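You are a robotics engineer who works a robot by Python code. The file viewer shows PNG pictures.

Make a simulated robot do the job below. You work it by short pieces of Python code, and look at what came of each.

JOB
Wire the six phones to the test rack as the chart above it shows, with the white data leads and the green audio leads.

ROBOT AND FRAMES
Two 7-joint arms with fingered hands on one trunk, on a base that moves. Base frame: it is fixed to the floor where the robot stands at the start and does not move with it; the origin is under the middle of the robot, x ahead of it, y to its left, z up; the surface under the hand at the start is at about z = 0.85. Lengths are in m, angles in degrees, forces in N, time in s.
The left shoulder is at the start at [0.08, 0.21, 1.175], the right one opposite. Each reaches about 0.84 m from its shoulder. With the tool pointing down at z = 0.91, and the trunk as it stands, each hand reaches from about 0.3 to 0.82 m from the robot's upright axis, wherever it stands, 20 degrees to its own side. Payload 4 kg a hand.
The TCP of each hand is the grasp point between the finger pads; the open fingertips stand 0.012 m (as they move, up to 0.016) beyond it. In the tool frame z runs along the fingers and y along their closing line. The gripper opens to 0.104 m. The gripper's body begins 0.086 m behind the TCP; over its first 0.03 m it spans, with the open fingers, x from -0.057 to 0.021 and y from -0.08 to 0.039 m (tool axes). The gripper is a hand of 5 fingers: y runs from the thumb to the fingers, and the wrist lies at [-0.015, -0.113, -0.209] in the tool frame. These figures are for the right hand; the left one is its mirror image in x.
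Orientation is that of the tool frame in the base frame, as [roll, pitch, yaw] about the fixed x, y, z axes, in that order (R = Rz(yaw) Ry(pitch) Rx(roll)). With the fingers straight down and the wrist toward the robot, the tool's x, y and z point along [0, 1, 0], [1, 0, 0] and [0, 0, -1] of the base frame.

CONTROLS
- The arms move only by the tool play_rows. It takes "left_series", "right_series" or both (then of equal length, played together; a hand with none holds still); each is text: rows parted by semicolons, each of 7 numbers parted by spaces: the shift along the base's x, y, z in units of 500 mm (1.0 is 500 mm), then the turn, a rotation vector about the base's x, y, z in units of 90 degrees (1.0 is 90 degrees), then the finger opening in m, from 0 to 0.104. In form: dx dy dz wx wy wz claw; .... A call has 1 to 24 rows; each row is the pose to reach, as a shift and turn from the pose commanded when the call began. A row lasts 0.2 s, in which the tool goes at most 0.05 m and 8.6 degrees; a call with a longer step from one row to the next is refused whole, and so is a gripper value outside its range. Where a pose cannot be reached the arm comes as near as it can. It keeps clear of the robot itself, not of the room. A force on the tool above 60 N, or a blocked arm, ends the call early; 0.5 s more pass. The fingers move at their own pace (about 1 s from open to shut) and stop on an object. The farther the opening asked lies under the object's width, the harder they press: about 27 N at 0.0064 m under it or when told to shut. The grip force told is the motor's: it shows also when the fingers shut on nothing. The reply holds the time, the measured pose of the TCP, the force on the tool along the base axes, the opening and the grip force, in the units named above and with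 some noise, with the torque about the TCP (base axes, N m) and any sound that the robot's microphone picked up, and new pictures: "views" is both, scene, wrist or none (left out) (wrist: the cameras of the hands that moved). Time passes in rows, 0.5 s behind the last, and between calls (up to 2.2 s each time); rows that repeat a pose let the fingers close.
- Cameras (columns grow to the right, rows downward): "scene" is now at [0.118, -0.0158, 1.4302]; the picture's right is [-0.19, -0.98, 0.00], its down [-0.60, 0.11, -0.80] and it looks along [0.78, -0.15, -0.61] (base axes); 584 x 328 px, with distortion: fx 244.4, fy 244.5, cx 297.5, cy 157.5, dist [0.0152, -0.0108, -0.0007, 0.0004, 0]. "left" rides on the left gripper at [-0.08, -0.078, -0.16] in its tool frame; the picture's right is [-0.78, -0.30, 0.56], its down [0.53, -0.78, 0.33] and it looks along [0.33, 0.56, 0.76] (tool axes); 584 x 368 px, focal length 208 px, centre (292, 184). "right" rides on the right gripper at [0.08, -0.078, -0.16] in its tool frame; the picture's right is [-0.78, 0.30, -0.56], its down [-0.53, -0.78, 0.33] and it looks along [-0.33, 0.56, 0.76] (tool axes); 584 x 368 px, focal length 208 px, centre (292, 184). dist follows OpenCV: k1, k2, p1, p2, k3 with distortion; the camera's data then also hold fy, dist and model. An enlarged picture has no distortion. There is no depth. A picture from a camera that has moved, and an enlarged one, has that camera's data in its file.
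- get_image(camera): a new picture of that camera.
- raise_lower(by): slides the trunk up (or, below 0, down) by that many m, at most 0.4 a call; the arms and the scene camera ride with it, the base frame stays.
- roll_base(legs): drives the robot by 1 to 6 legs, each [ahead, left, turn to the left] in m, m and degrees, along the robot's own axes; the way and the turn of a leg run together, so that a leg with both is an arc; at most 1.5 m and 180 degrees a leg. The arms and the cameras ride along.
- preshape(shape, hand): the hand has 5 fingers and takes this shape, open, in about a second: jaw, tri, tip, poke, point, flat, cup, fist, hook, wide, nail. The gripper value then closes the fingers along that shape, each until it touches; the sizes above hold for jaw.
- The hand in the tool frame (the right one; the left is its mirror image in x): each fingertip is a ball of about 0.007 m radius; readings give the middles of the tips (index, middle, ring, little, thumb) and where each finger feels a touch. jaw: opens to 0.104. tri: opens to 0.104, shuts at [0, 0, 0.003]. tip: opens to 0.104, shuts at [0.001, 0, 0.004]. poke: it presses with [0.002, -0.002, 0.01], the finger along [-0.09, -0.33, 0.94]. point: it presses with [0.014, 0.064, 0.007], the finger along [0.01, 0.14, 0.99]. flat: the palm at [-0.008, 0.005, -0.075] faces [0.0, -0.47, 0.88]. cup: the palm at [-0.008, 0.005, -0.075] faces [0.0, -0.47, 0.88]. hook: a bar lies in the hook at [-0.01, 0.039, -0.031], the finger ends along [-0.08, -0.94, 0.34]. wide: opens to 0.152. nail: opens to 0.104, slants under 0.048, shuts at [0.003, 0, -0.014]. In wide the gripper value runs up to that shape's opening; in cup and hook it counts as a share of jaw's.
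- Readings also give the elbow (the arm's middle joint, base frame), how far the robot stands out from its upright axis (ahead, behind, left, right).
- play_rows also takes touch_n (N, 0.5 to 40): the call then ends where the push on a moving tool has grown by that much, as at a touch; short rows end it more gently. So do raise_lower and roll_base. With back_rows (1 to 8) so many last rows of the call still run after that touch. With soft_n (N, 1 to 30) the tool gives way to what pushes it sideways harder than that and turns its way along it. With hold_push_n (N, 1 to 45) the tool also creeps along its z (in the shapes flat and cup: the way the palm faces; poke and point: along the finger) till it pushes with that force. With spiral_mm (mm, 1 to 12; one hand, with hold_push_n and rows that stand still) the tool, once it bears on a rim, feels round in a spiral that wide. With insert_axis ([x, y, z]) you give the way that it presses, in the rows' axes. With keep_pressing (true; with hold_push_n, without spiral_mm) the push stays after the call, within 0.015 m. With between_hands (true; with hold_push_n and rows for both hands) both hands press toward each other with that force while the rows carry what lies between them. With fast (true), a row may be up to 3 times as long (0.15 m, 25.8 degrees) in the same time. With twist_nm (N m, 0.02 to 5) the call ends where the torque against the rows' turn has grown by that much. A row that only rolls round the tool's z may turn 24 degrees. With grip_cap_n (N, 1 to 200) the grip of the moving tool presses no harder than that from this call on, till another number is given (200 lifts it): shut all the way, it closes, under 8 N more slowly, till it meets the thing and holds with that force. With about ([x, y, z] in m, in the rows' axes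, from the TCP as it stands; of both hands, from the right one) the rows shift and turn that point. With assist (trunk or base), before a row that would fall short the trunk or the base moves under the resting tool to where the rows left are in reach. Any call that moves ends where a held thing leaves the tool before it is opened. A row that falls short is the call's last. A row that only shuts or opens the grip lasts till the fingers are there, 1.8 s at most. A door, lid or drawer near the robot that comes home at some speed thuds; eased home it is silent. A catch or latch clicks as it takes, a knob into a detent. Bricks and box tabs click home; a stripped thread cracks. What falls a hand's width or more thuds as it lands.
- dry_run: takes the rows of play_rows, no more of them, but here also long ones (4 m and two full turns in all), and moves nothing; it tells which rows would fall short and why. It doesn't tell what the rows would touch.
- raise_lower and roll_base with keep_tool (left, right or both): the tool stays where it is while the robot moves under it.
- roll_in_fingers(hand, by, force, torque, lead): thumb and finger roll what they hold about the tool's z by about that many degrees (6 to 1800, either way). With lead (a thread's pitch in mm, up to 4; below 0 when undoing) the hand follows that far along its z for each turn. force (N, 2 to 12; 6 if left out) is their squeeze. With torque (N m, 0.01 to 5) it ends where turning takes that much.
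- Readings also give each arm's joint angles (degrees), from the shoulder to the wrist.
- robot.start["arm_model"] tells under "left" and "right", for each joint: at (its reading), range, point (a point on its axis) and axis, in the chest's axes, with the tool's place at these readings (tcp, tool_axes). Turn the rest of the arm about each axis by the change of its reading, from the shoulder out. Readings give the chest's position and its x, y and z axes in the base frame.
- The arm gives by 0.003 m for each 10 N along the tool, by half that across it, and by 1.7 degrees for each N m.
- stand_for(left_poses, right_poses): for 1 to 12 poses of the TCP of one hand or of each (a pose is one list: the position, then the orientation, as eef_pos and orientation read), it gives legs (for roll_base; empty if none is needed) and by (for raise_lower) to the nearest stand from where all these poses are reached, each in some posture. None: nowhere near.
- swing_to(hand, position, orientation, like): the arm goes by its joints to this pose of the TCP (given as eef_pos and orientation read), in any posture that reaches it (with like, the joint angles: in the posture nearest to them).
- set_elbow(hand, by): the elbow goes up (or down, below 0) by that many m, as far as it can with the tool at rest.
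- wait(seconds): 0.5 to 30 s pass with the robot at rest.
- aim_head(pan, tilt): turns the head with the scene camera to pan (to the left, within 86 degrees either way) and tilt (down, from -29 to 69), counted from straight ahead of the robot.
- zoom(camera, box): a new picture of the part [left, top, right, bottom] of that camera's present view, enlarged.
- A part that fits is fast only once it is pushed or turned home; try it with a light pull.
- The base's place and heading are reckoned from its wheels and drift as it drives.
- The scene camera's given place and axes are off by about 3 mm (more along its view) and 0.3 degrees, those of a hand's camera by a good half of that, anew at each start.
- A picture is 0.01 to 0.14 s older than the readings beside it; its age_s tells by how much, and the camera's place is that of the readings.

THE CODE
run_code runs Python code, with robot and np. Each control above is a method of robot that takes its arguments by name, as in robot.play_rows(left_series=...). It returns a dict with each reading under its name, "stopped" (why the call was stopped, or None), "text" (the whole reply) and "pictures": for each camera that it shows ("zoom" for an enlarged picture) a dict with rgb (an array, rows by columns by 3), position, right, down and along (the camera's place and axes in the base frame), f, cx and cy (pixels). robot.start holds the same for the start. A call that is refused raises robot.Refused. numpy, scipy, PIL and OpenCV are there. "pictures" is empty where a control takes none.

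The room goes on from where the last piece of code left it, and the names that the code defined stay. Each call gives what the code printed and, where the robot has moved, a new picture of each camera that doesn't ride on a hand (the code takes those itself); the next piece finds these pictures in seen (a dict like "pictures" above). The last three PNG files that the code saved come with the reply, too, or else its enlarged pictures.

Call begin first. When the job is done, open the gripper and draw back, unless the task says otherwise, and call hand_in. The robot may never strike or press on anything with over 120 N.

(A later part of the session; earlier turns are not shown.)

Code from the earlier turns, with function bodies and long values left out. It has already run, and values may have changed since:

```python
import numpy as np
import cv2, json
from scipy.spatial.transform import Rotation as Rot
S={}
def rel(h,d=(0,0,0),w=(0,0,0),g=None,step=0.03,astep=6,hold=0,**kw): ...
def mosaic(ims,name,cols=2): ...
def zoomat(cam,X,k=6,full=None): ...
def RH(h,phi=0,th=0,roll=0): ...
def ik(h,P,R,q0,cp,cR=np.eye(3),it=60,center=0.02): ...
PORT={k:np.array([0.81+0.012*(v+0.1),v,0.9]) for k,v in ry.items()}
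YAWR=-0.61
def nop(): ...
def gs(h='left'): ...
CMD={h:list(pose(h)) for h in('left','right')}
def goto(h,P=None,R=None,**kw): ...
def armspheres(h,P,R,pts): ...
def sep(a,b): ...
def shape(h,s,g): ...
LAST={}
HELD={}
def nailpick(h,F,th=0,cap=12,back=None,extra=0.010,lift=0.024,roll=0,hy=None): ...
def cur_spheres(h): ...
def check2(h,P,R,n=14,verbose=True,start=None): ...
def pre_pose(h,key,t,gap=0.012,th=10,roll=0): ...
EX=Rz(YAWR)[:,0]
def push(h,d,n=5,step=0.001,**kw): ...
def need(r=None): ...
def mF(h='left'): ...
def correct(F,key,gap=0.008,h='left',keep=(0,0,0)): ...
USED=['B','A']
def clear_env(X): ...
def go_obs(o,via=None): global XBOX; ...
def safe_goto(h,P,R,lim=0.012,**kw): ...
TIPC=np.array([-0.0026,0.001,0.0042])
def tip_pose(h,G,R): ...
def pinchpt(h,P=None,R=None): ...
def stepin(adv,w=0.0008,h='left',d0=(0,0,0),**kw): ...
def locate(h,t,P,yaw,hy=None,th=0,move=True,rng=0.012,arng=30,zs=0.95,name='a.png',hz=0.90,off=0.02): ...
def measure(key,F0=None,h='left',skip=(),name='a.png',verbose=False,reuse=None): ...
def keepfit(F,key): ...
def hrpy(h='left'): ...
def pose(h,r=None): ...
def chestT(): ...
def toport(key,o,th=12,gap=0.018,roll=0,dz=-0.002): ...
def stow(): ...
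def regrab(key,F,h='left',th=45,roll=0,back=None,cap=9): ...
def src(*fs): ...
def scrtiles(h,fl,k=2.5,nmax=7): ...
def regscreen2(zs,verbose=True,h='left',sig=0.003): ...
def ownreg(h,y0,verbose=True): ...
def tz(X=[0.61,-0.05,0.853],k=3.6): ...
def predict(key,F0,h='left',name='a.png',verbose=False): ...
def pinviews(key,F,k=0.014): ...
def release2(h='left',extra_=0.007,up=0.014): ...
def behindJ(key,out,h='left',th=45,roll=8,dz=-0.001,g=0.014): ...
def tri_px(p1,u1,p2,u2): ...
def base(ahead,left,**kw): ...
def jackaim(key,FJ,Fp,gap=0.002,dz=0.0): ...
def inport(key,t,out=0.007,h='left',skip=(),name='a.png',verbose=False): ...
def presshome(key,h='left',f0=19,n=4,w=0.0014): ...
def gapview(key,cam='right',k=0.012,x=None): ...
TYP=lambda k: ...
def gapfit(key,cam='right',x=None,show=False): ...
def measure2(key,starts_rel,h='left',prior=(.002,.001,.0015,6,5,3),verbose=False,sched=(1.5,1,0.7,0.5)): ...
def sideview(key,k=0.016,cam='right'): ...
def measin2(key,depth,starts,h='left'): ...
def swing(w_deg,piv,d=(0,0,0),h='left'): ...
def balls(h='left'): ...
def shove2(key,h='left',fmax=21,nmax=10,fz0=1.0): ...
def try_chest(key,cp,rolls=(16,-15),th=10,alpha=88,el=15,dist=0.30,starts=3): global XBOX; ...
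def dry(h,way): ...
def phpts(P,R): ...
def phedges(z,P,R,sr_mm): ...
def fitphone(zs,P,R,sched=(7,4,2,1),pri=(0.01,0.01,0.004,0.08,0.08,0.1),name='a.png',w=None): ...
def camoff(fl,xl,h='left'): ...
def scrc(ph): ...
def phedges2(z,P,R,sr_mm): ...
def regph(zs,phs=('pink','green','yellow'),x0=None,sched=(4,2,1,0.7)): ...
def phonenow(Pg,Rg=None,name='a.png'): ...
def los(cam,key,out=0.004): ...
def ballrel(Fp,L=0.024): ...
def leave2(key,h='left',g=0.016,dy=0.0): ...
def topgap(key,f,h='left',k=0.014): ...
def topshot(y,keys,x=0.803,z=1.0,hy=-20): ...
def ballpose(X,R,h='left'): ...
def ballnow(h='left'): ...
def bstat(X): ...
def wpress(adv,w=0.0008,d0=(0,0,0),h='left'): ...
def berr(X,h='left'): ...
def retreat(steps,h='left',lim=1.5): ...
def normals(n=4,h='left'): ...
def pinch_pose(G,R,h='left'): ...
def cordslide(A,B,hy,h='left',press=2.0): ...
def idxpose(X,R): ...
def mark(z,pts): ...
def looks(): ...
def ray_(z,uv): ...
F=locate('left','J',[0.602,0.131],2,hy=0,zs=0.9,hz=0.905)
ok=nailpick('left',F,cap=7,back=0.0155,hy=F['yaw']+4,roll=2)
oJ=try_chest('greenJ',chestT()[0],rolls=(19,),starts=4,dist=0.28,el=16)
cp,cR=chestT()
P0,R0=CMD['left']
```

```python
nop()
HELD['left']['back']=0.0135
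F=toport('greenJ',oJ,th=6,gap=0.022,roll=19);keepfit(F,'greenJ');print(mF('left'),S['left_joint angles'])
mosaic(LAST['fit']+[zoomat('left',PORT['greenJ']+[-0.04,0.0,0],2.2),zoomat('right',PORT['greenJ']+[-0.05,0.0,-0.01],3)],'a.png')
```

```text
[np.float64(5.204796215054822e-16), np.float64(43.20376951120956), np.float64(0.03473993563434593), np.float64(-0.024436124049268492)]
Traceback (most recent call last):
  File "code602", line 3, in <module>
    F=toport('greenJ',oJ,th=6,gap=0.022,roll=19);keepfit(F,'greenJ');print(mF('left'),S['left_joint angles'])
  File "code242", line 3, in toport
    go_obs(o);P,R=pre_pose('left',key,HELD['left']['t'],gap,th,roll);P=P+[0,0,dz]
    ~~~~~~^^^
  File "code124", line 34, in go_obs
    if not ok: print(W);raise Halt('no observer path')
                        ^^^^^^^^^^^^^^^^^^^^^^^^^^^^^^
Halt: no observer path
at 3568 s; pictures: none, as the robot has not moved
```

```python
nop()
P,R=pre_pose('left','greenJ','J',0.022,6,19);P=P+[0,0,-0.002];print(P);check2('left',P,R)
goto('left',P+[-0.015,-0.003,0.008],R,step=0.008,touch_n=2.5);need();goto('left',P,R,step=0.005,hold=2,touch_n=2.5);need();gs();print(S['left_joint angles'])
oJ=try_chest('greenJ',chestT()[0],rolls=(19,21),th=4,starts=4,dist=0.30,el=16)
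check2('right',oJ['P'],oJ['R'])
mosaic([zoomat('left',PORT['greenJ']+[-0.04,0.0,0],2.2),zoomat('right',PORT['greenJ']+[-0.05,0.0,-0.01],3)],'a.png')
```

```text
[0.7599 0.0832 0.9511]
check2 left err 0.0000 marg 3 env 0.034 other 0.045 q [-48.  47.  60.  45. -97. -85. 109.]
 P [0.7602 0.0822 0.952 ] F [ 0.  -0.3 -0. ] w 0.0038 g 7.3 I [-0.0037, 0.0072, -0.0143] T [-0.0022, -0.0119, -0.015] touch [[-0.002, 0.0013, -0.0106], None, None, None, [-0.0013, -0.0062, -0.014]]
[-13.0, 40.2, -30.1, 45.9, -31.2, -108.0, 119.4]
[ 0.2208 -0.0957  1.3731] [(np.float64(0.0), 9), (np.float64(0.0), 8)] cost 0.4 a 86 e 16 D 0.33 uv [128. 154.] cl 0.035 sl 0.040 m 48 cam [ 0.779 -0.238  1.056] P [ 0.661 -0.091  1.004] q [ 40.  51. -95.  64. -61.  67. -91.]
check2 right err 0.0000 marg 39 env 0.015 other 0.033 q [ 40.  46. -86.  64. -71.  72. -88.]
at 3573 s; pictures: scene, a.png
```

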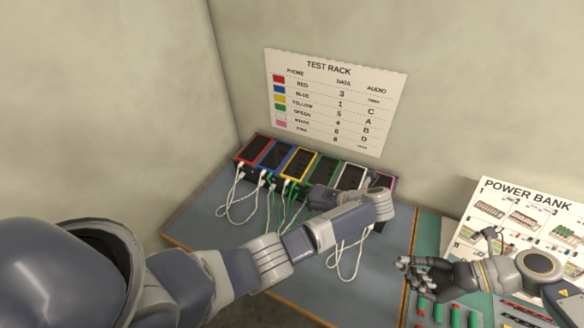

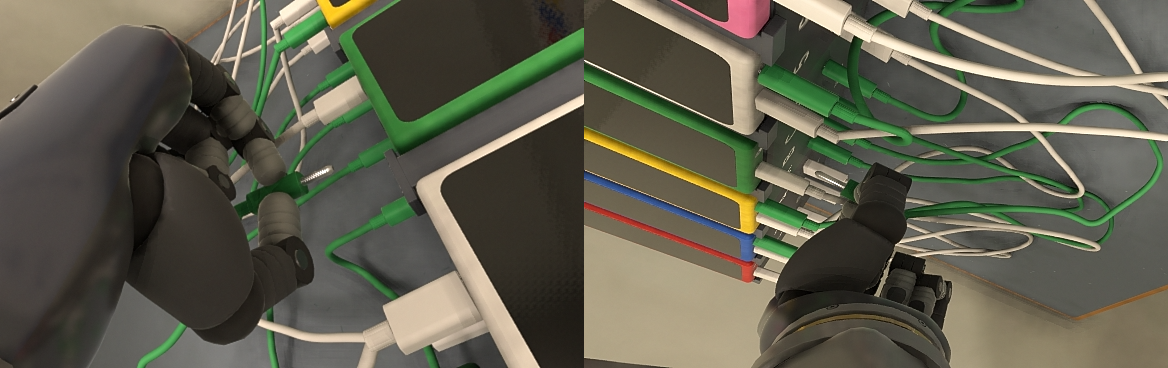

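```python
nop()
go_obs(oJ)
F=measure('greenJ',name=None,verbose=True);F=measure('greenJ',F,name=None);keepfit(F,'greenJ')
mosaic(LAST['fit']+[zoomat('left',PORT['greenJ']+[-0.04,0.0,0],2.2),zoomat('right',PORT['greenJ']+[-0.05,0.0,-0.01],3)],'a.png')
```

```text
[np.float64(5.610378468605825e-16), np.float64(43.40108860021489), np.float64(0.03490266431902026), np.float64(-0.024409271687766593)]
Traceback (most recent call last):
  File "code604", line 2, in <module>
    go_obs(oJ)
    ~~~~~~^^^^
  File "code124", line 34, in go_obs
    if not ok: print(W);raise Halt('no observer path')
                        ^^^^^^^^^^^^^^^^^^^^^^^^^^^^^^
Halt: no observer path
at 3573 s; pictures: none, as the robot has not moved
```

```python
nop()
cp,cR=chestT();P0,R0=CMD['right'];q=S['right_joint angles'];w=Rot.from_matrix(oJ['R']@R0.T).as_rotvec();oth=cur_spheres('left');print(P0,np.degrees(w))
for s in np.linspace(0,1,7):
    Pi=P0+(oJ['P']-P0)*s;Ri=Rot.from_rotvec(w*s).as_matrix()@R0
    q,e,m,pts=ik('right',Pi,Ri,q,cp,cR,it=20);sp=armspheres('right',Pi,Ri,pts);c=clear_env(sp[0])-sp[1];i=c.argmin()
    print(round(s,2),round(c[i],3),i,sp[0][i].round(3),sp[1][i],round(sep(sp,oth),3))
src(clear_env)
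```

```text
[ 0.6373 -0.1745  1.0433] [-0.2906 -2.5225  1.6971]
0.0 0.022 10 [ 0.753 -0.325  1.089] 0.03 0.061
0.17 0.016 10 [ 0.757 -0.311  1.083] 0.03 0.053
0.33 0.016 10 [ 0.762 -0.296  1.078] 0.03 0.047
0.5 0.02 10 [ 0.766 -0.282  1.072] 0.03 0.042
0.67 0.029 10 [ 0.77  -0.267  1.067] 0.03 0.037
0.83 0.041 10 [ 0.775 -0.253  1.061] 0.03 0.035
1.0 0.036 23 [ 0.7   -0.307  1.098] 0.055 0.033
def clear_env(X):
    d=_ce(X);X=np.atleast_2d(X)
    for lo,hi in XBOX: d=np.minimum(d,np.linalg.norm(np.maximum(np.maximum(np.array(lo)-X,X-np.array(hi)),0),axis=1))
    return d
at 3573 s; pictures: none, as the robot has not moved
```

```python
nop()
P0,R0=CMD['right']
safe_goto('right',P0+[-0.010,0.01,-0.008],R0);safe_goto('right',oJ['P']+[-0.008,-0.025,0.006],oJ['R']);safe_goto('right',oJ['P'],oJ['R'],hold=1)
F=measure('greenJ',name=None,verbose=True);F=measure('greenJ',F,name=None);keepfit(F,'greenJ')
mosaic(LAST['fit']+[zoomat('left',PORT['greenJ']+[-0.04,0.0,0],2.2),zoomat('right',PORT['greenJ']+[-0.05,0.0,-0.01],3)],'a.png')
```

```text
reg [ 1.1 -0.4 -0.8 -0.6 -0.2 -0.8] greenJ:0.37 greenJ:0.38
regscreen [-1.2 -1.1 -1.7  2.4  0.7 -0.6] [130, 27] [150, 149, 147] 0.09
  fit re 0 n [36, 39] [53, 51, 50] in 0.80 sl 0.3 pinch [-13.7   0.6  -1. ]  tip-port mm [-22.98  -2.86  -0.6 ] rpy [-2.1 -1.4 -1.2]
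  fit re 0 n [42, 33] [43, 43, 43] in 0.69 sl 0.6 pinch [-12.4  -1.3   2.1]  tip-port mm [-25.62  -7.59   4.16] rpy [ 35.6 -16.3 -18.3]
at 3576 s; pictures: scene, a.png
```

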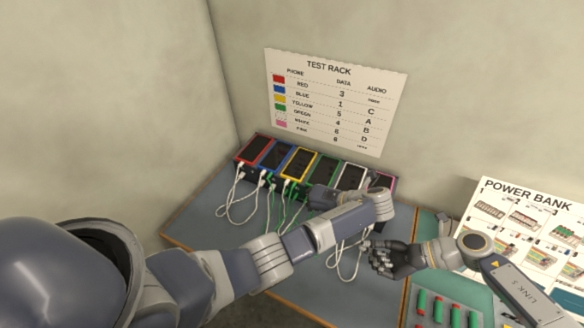

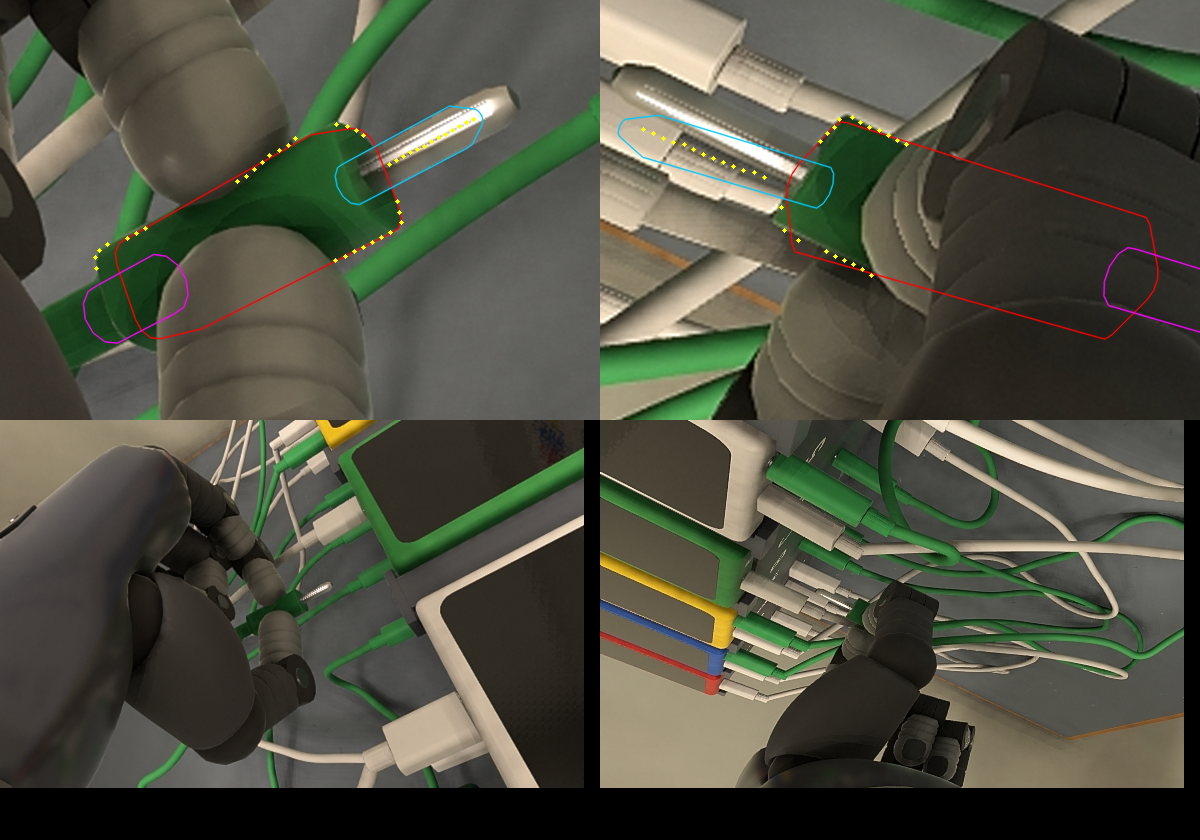

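```python
nop()
F=measure('greenJ',name=None,verbose=True);keepfit(F,'greenJ')
mosaic(LAST['fit'],'a.png')
mosaic([cv2.resize(v['rgb'],None,fx=2,fy=2,interpolation=cv2.INTER_CUBIC) for v in F['views']],'b.png',1)
```

```text
track (38, array([-0.,  0.]))
regscreen [-1.2 -1.1 -1.7  2.6  0.6 -0.6] [130, 27] [150, 149, 148] 0.09
  fit re 0 n [32, 38] [51, 50, 50] in 0.80 sl 0.3 pinch [-13.7   0.3  -0.9]  tip-port mm [-23.03  -3.01  -0.54] rpy [-1.3 -1.7 -2.2]
at 3576 s; pictures: a.png, b.png
```

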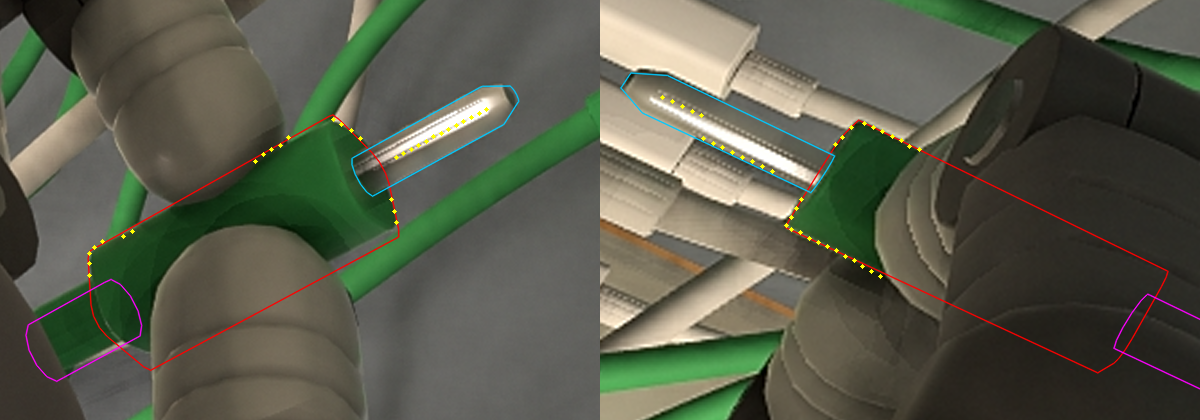

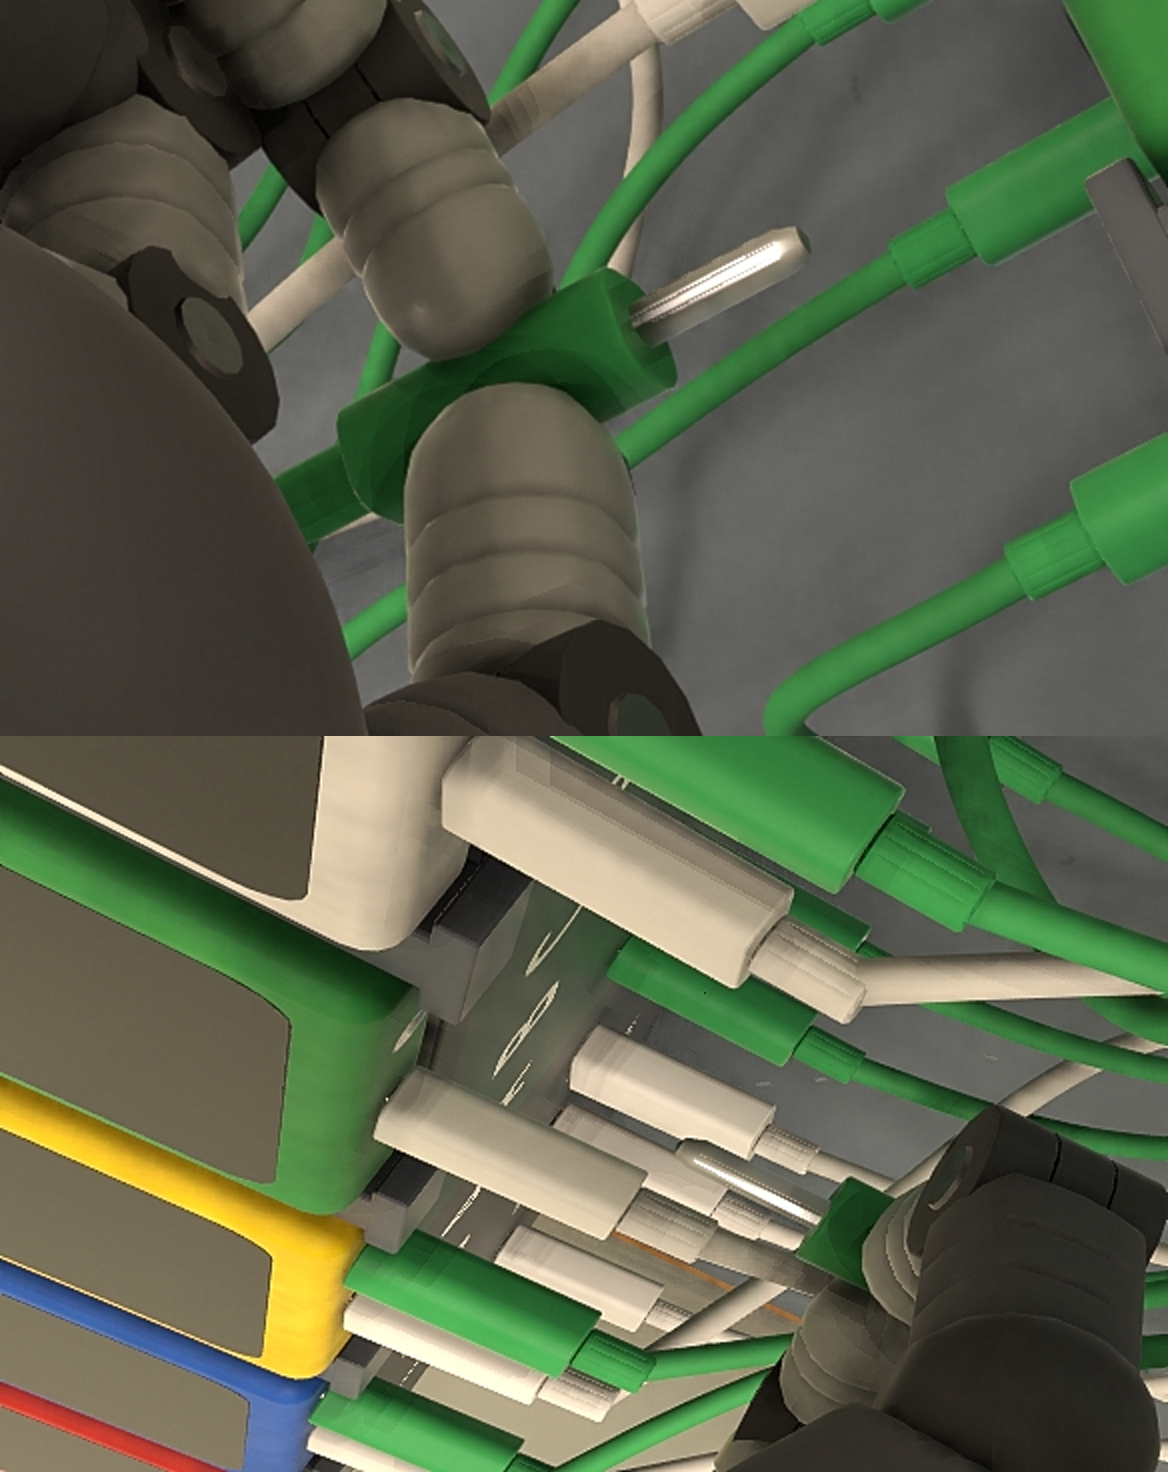

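```python
nop()
FJ=F;correct(F,'greenJ',0.012,keep=(0,-0.5,0));need();Fp=predict('greenJ',FJ,name=None);print(mF('left'))
Fp=jackaim('greenJ',FJ,Fp,gap=0.0028);gs();print(hrpy('left'))
mosaic(pinviews('greenJ',Fp)+[sideview('greenJ'),zoomat('left',PORT['greenJ']+[-0.03,0.0,0],2.5)],'a.png')
```

```text
tip-port mm [-11.47  -0.29  -1.05] rpy [-1.1 -0.5  0.1]
[ 0.4425 -0.3797 -0.1   ]
  tip-port mm [-2.86  0.27  0.13] rpy [-1.1 -0.6  0.2]
 P [0.7787 0.0837 0.9527] F [-0.3 -0.2  0.4] w 0.0036 g 7.2 I [-0.0037, 0.0072, -0.0143] T [-0.0026, -0.0108, -0.0152] touch [[-0.0032, 0.0022, -0.0125], None, None, None, [-0.0029, -0.0056, -0.0135]]
[19.1 -4.5 -0.4]
at 3577 s; pictures: scene, a.png
```

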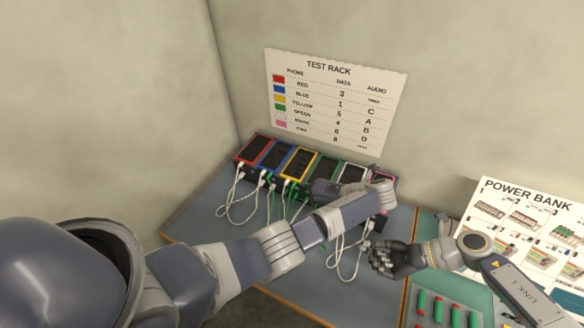

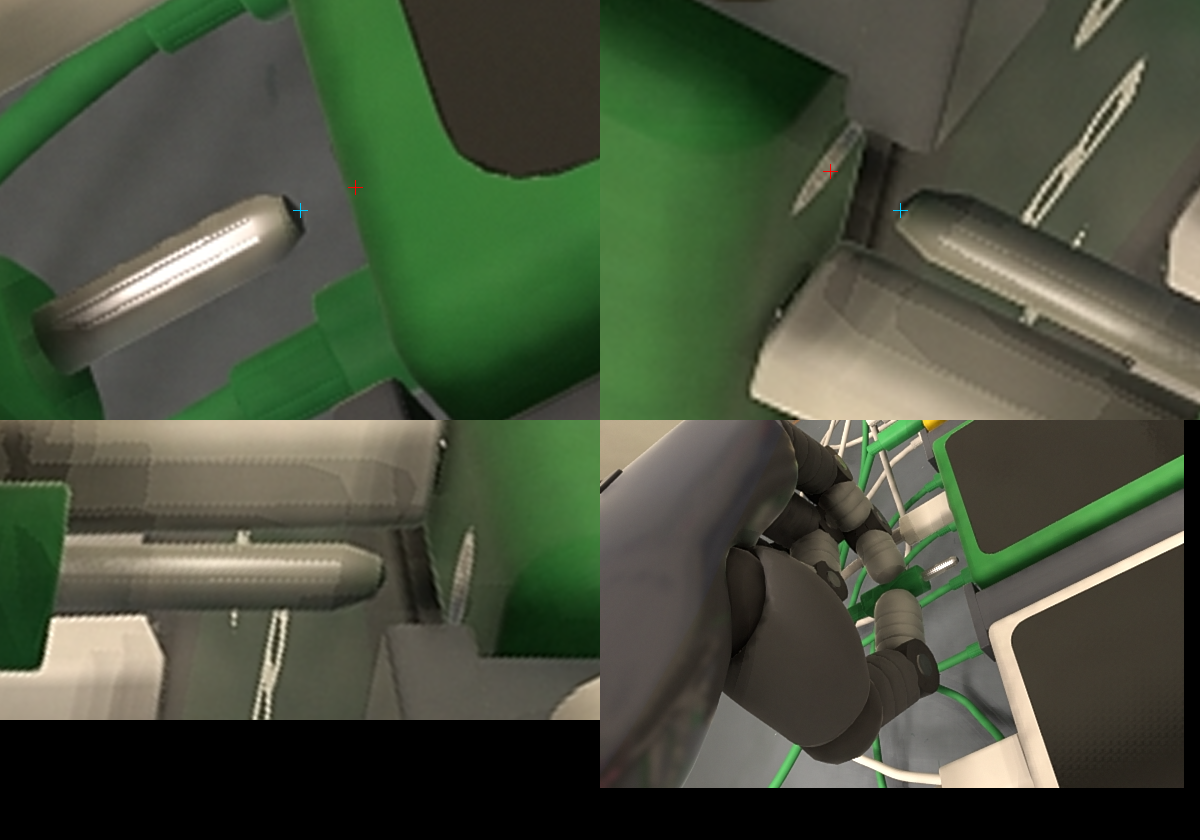

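```python
nop()
rel('left',(0,-0.0002,0))
r=push('left',0.010,n=3);gs()
Fp=predict('greenJ',FJ,name=None)
mosaic(pinviews('greenJ',Fp)+[sideview('greenJ'),zoomat('left',PORT['greenJ']+[-0.03,0.0,0],2.5)],'a.png')
```

```text
push stopped in row 10 (left hand): the force on the tool changed [] P [0.7899 0.0839 0.9535] F [0.8 0.3 0.6] w 0.0033 g 7.0 I [-0.0037, 0.0072, -0.0143] T [-0.0026, -0.0108, -0.0152] touch [[-0.0036, 0.0013, -0.0121], None, None, None, [-0.0017, -0.0063, -0.0119]]
 P [0.7899 0.0839 0.9535] F [0.8 0.3 0.6] w 0.0033 g 7.0 I [-0.0037, 0.0072, -0.0143] T [-0.0026, -0.0108, -0.0152] touch [[-0.0036, 0.0013, -0.0121], None, None, None, [-0.0017, -0.0063, -0.0119]]
  tip-port mm [ 6.87 -0.37  0.58] rpy [-1.1 -0.6  0.1]
at 3580 s; pictures: scene, a.png
```

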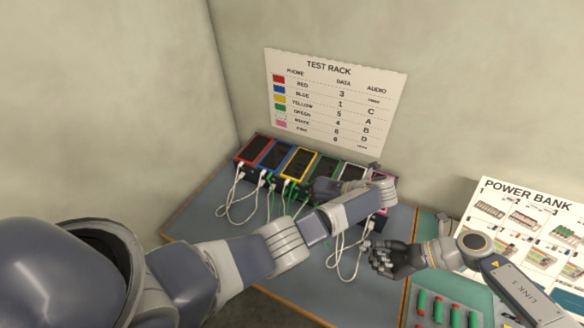

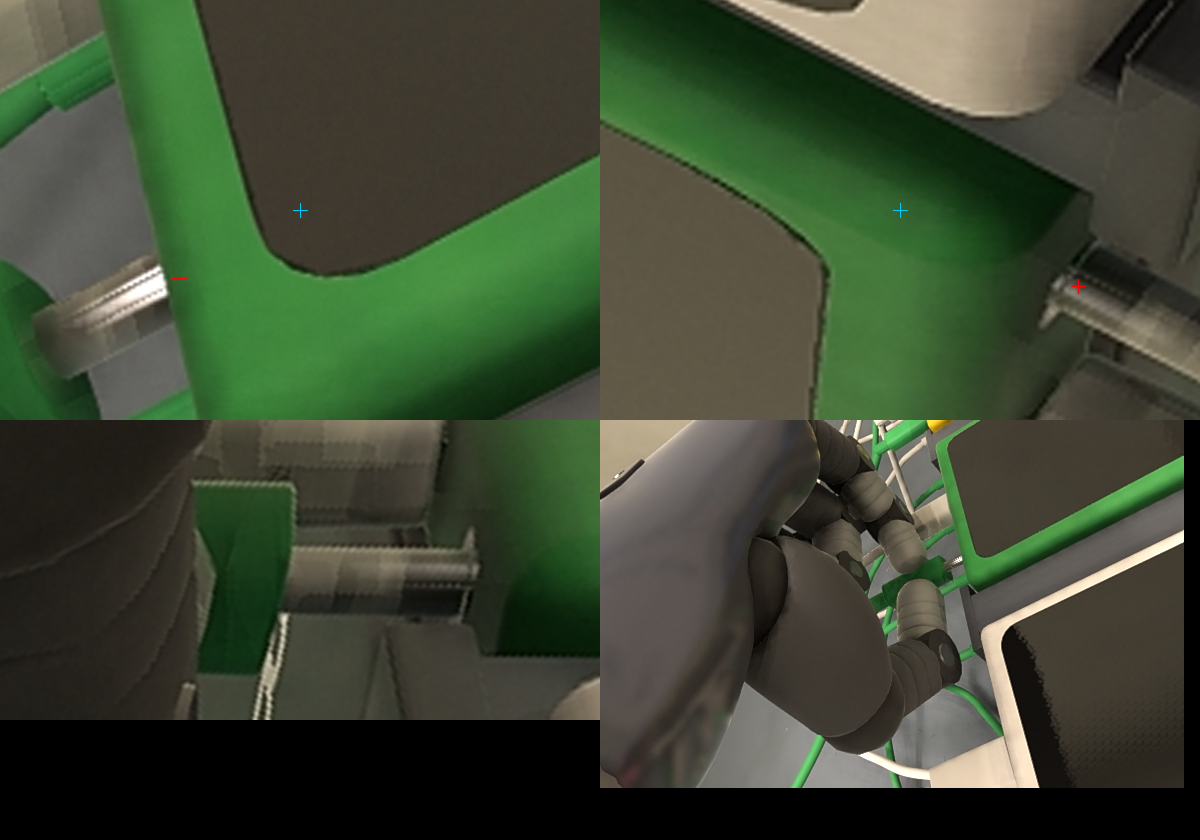

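```python
nop()
ims=[]
for cap in(7,9,10):
    r=stepin(0.0012,w=0.0005,grip_cap_n=cap);ims.append(sideview('greenJ'))
    if -mF('left')[0]>4 or r['stopped']: break
gs()
mosaic(ims+[zoomat('left',PORT['greenJ']+[-0.02,0.0,0],4)],'a.png')
```

```text
F [-0.5  0.5  0.7] g 7.3 T [-0.0024, -0.0116, -0.015]  
  F [-1.4  0.2  0.2] g 8.4 T [-0.0023, -0.0113, -0.0153]  
  F [-3.   0.3  0.7] g 9.8 T [-0.0023, -0.0113, -0.0153]  
 P [0.7913 0.0853 0.9534] F [-3.   0.3  0.7] w 0.0029 g 9.8 I [-0.0034, 0.007, -0.0132] T [-0.0023, -0.0113, -0.0153] touch [[-0.0021, 0.0023, -0.0101], None, None, None, [-0.0015, -0.0058, -0.0109]]
at 3585 s; pictures: scene, a.png
```

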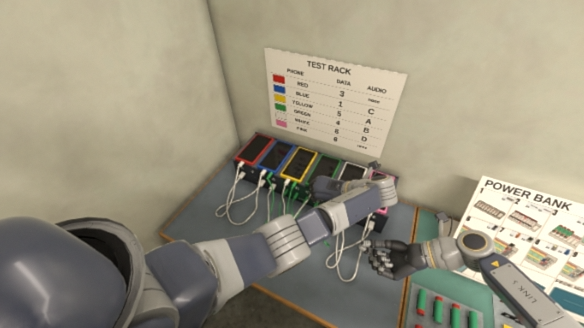

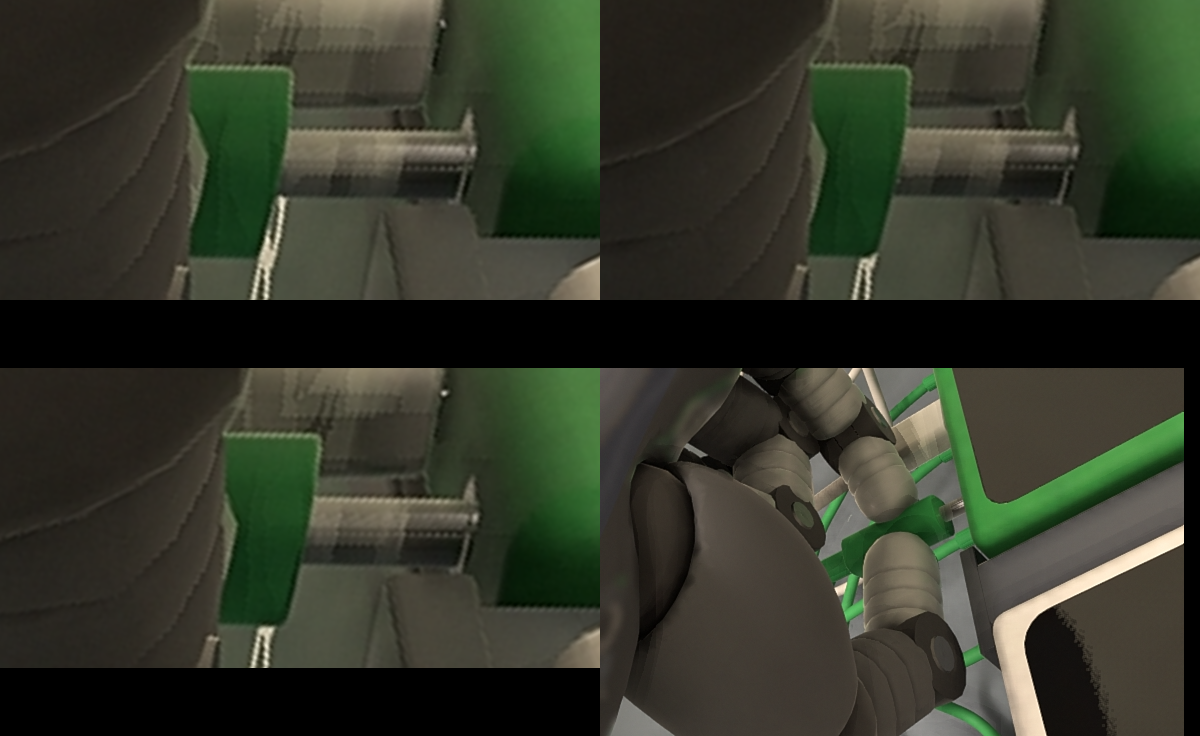

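```python
nop()
ims=[]
for cap in(11,13):
    r=stepin(0.0012,w=0.0005,grip_cap_n=cap);ims.append(sideview('greenJ'))
    if -mF('left')[0]>5.5 or r['stopped']: break
gs()
mosaic(ims+[zoomat('left',PORT['greenJ']+[-0.02,0.0,0],4),zoomat('right',PORT['greenJ']+[-0.05,0.0,-0.01],3)],'a.png')
```

```text
F [-4.5  0.6  0.5] g 10.8 T [-0.0023, -0.0113, -0.0153]  
  F [-3.8  0.2  0.6] g 13.2 T [-0.0023, -0.0113, -0.0153]  
 P [0.7928 0.0821 0.9529] F [-3.8  0.2  0.6] w 0.0022 g 13.2 I [-0.0036, 0.0067, -0.0128] T [-0.0023, -0.0113, -0.0153] touch [[-0.0019, 0.002, -0.009], None, None, None, [-0.0003, -0.0056, -0.0104]]
at 3588 s; pictures: scene, a.png
```

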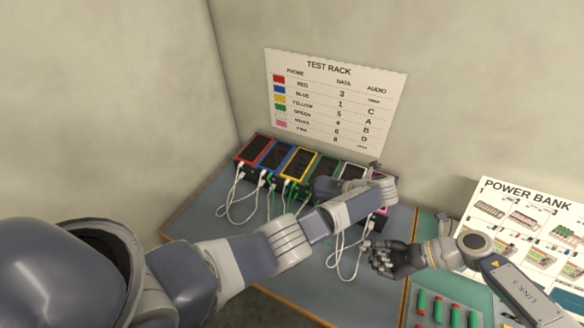

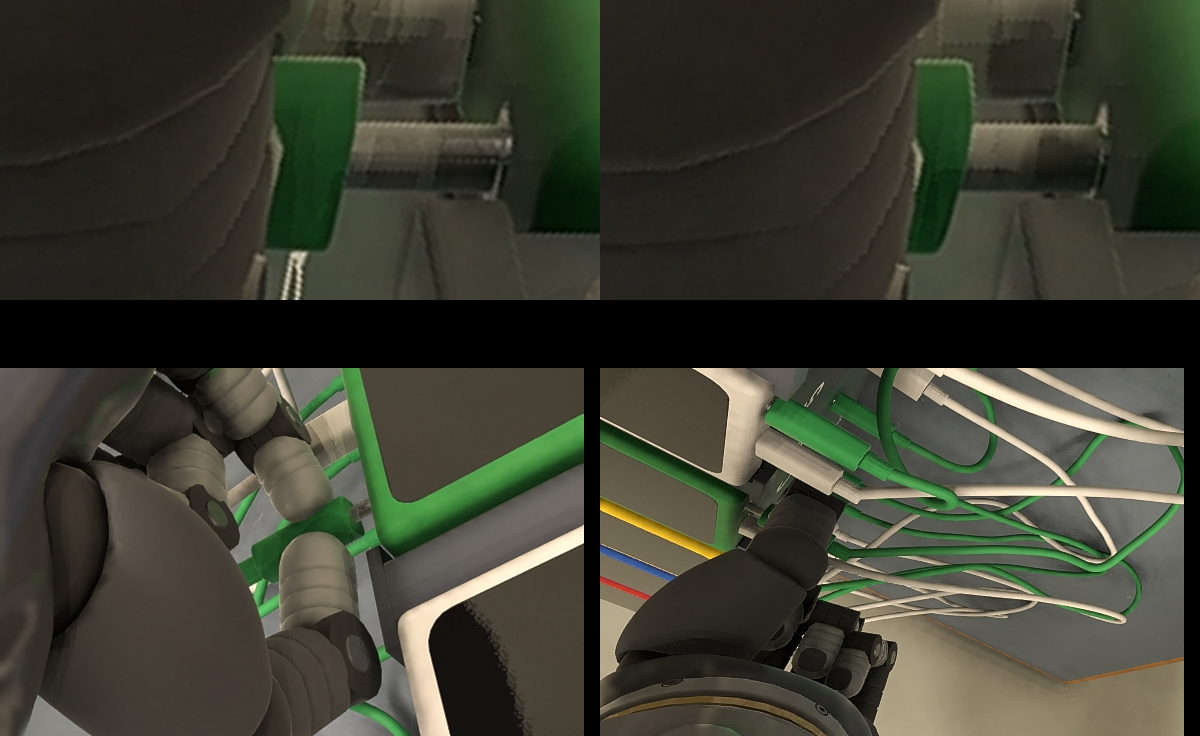

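```python
nop()
rel('left',-EX*0.0012,step=0.002,hold=2)
rel('left',(0,-0.0008,0.0003),g=0.0155,hold=3);gs();HELD.pop('left');USED.append('greenJ');CMD['left']=list(pose('left'))
ok=retreat([(-0.001,-0.0015,0.005),(-0.001,-0.002,0.007),(-0.004,-0.002,0.012)])
mosaic([sideview('greenJ'),zoomat('left',PORT['greenJ']+[-0.03,0.0,0],2.5),zoomat('right',PORT['greenJ']+[-0.05,0.0,-0.01],3)],'a.png')
```

```text
P [0.7927 0.0821 0.9529] F [-0.2  0.1  0.2] w 0.0159 g 0.1 I [-0.0025, 0.0148, -0.015] T [-0.0034, -0.0165, -0.0155] touch [None, None, None, None, None]
   [0.7925 0.0813 0.9578] F [ 0.   0.  -0.3] []
   [0.7918 0.0783 0.9641] F [ 0.   0.1 -0.2] []
   [0.7869 0.0772 0.9779] F [-0.  -0.2 -0.4] []
at 3596 s; pictures: scene, a.png
```

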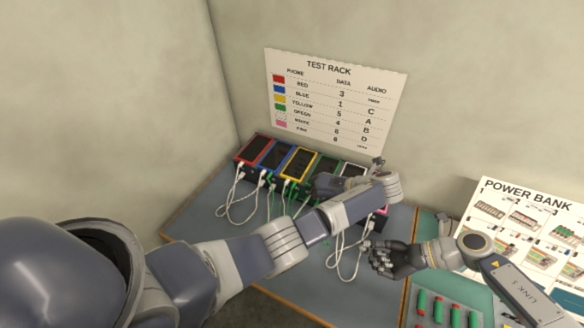

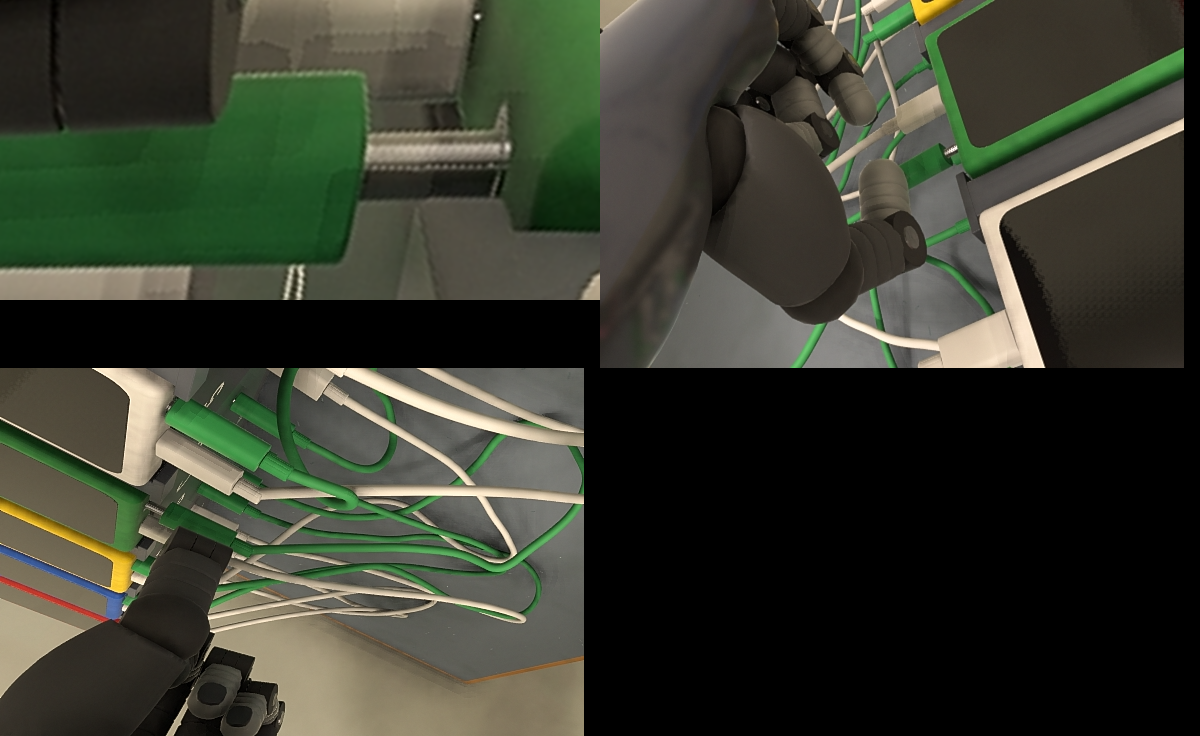

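```python
nop()
import linecache
ks=sorted([k for k in linecache.cache if k.startswith('code') and k[4:].isdigit()],key=lambda k:int(k[4:]))
hit=[k for k in ks if 'ballrel(' in ''.join(linecache.cache[k][2]) or 'shove2(' in ''.join(linecache.cache[k][2]) or 'tip_pose(' in ''.join(linecache.cache[k][2])]
print(len(ks),hit,TIPC)
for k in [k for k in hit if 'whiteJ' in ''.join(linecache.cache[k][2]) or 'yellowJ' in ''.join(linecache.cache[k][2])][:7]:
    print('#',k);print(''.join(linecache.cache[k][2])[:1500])
```

```text
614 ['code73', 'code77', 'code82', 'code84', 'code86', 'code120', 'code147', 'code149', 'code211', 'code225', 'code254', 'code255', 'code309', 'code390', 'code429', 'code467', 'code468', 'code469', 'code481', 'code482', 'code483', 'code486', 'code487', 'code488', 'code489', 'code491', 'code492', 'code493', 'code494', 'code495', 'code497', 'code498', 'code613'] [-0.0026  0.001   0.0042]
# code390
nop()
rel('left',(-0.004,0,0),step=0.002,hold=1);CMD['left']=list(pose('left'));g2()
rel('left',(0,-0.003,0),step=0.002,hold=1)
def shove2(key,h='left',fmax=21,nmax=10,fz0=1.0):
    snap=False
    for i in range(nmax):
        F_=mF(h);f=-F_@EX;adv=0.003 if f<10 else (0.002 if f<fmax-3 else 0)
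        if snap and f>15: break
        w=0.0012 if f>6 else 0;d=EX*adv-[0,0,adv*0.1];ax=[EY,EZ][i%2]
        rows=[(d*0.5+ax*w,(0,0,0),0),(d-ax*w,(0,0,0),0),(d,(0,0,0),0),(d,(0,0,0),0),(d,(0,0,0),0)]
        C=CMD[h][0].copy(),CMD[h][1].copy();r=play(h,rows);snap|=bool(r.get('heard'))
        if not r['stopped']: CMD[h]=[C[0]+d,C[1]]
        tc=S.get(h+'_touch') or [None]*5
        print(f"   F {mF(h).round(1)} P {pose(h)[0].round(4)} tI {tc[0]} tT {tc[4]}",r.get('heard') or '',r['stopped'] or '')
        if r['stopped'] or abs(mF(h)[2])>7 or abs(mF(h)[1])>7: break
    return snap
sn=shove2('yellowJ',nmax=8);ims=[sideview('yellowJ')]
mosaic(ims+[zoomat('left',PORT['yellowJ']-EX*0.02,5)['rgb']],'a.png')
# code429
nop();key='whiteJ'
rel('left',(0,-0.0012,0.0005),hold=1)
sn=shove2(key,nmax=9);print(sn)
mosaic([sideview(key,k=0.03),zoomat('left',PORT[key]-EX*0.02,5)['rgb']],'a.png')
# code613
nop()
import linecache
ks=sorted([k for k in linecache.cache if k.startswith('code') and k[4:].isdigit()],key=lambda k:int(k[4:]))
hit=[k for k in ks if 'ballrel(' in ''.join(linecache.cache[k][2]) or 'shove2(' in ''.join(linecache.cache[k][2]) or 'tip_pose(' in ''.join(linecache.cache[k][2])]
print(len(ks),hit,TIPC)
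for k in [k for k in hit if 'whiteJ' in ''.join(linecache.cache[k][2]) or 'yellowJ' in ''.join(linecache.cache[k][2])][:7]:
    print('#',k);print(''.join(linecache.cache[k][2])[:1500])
at 3596 s; pictures: none, as the robot has not moved
```

```python
nop();key='greenJ'
ok=retreat([(-0.008,0,0.025)])
R=RH('left',YAWR,45,8);G=PORT[key]-EX*(0.006+0.024+0.012)+[0,0.001,0.022]
W,q=check2('left',tip_pose('left',G,R),R)
W,q=check2('left',tip_pose('left',G-[0,0,0.022],R),R,start=(tip_pose('left',G,R),R,q))
mosaic([zoomat('left',PORT[key]+[-0.04,0.0,0],2.2),zoomat('right',PORT[key]+[-0.05,0.0,-0.01],3)],'a.png')
```

```text
[0.7799 0.0779 1.0028] F [-0.1 -0.1 -0.1] []
check2 left err 0.0000 marg 5 env 0.025 other 0.044 q [-65.  18.  48.  79. -73. -71. 131.]
check2 left err 0.0000 marg 36 env 0.028 other 0.028 q [-61.  16.  43.  75. -72. -70. 136.]
at 3599 s; pictures: scene, a.png
```

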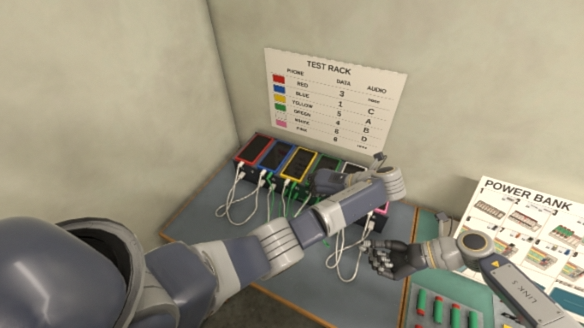

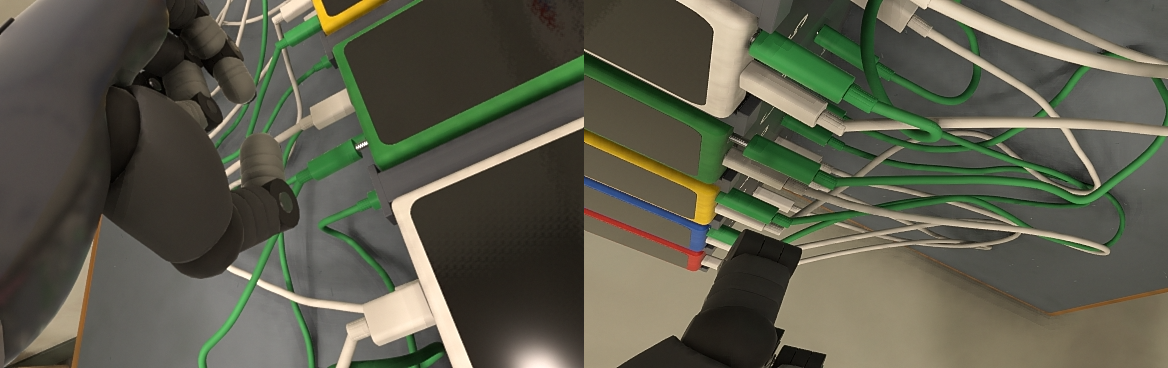

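```python
nop();key='greenJ'
Fp=behindJ(key,0.006,roll=8);print(Fp['d'],Fp['off'],Fp['score']);gs();ballrel(Fp);print(S['left_joint angles'])
mosaic([sideview(key,k=0.04),zoomat('left',PORT[key]-EX*0.028,5)['rgb']]+LAST['ip']+[zoomat('right',PORT[key]+[-0.06,0.0,-0.01],3)],'a.png')
```

```text
registration failed 0
  inport greenJ: face-port mm [-5.52 -0.23 -0.87] rpy [-0.  -1.   1.5] n [60, 86] [111, 110, 110] off [ 0.1 -1.9 -1.9]
 P [0.771  0.0815 0.9634] F [-0.8  0.   0.1] T [-0.02  0.   -0.01] w 0.0 g 5.2 tI [-0.0058, 0.0034, 0.0084] tT None 
[-0.0055 -0.0002 -0.0009] [ 0.0001 -0.0019 -0.0019] 111.06312004789922
 P [0.771  0.0815 0.9634] F [-0.8  0.   0.1] w 0.0 g 5.2 I [-0.0023, 0.0055, 0.0046] T [0.0001, -0.0079, 0.0035] touch [[-0.0058, 0.0034, 0.0084], None, None, None, None]
index [-5.3  7.4 -0. ] thumb [-7.9 -5.7 -2.8]
[-0.6, 16.0, -36.1, 74.0, -52.3, -83.7, 142.7]
at 3608 s; pictures: scene, a.png
```

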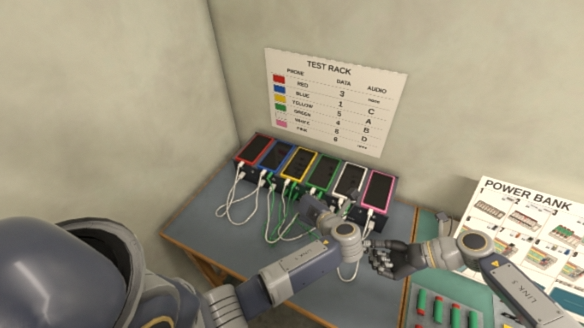

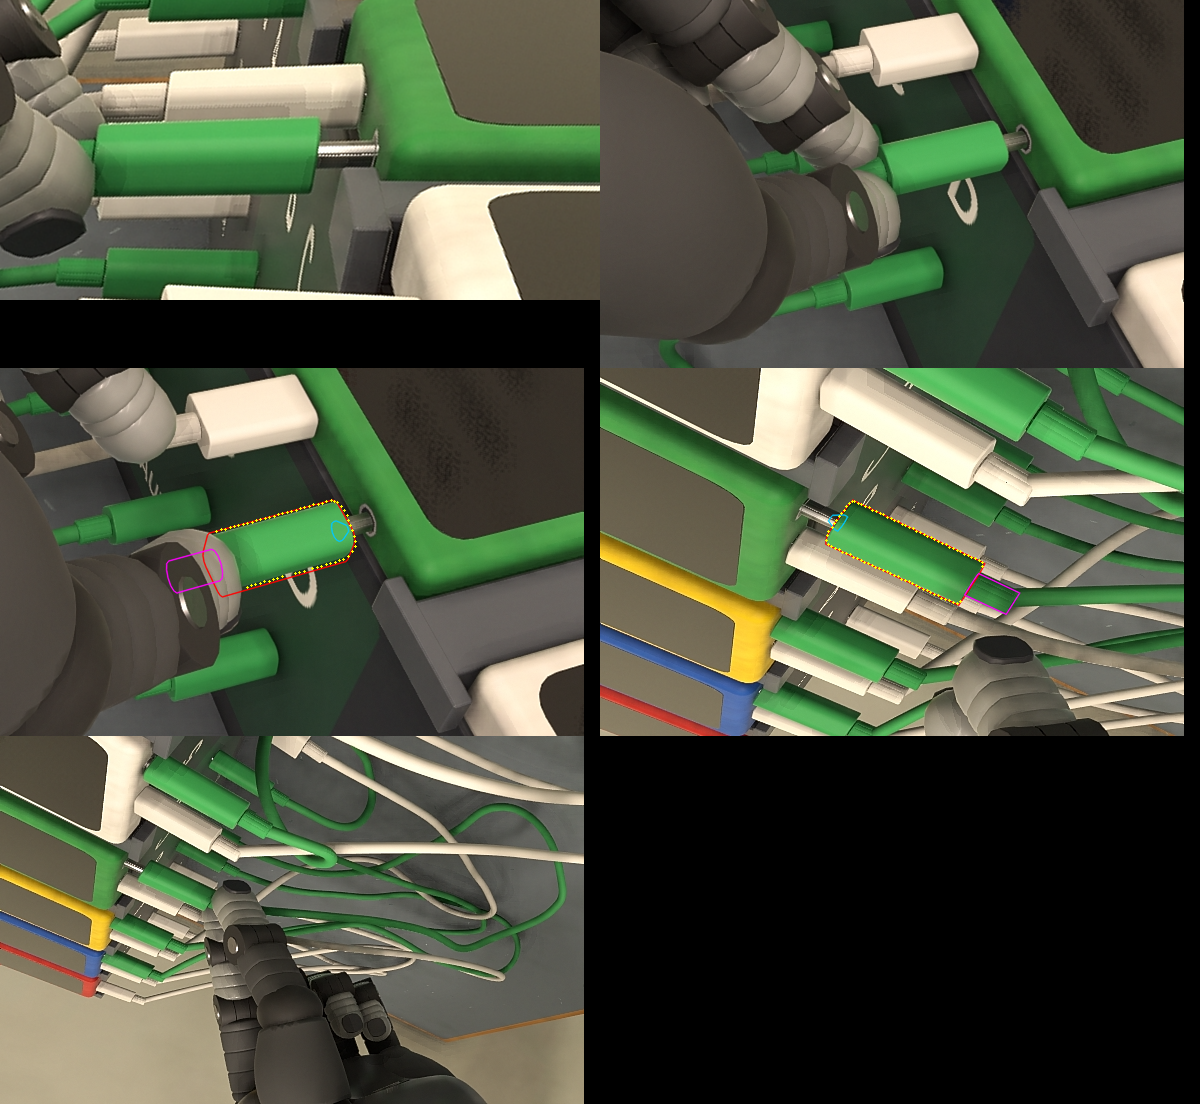

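```python
nop();key='greenJ'
rel('left',(-0.001,-0.0015,0.001),hold=1)
sn=shove2(key,nmax=5);print(sn)
mosaic([sideview(key,k=0.03),zoomat('left',PORT[key]-EX*0.02,5)['rgb']],'a.png')
```

```text
F [-3.2  0.9  0.4] P [0.7722 0.079  0.9648] tI None tT None  
   F [-6.4  0.6  1. ] P [0.7723 0.0794 0.9624] tI None tT None  
   F [-11.3   0.9   2.5] P [0.7736 0.0783 0.962 ] tI [-0.0028, 0.0006, 0.0046] tT None  
   F [-13.7   1.2   2.4] P [0.7743 0.0779 0.9619] tI [-0.0029, 0.0013, 0.0048] tT None  
   >> ['heard: snap']
   F [-10.6   1.4   1.4] P [0.7782 0.0794 0.963 ] tI [-0.0038, 0.0005, 0.0047] tT None snap 
True
at 3615 s; pictures: scene, a.png
```

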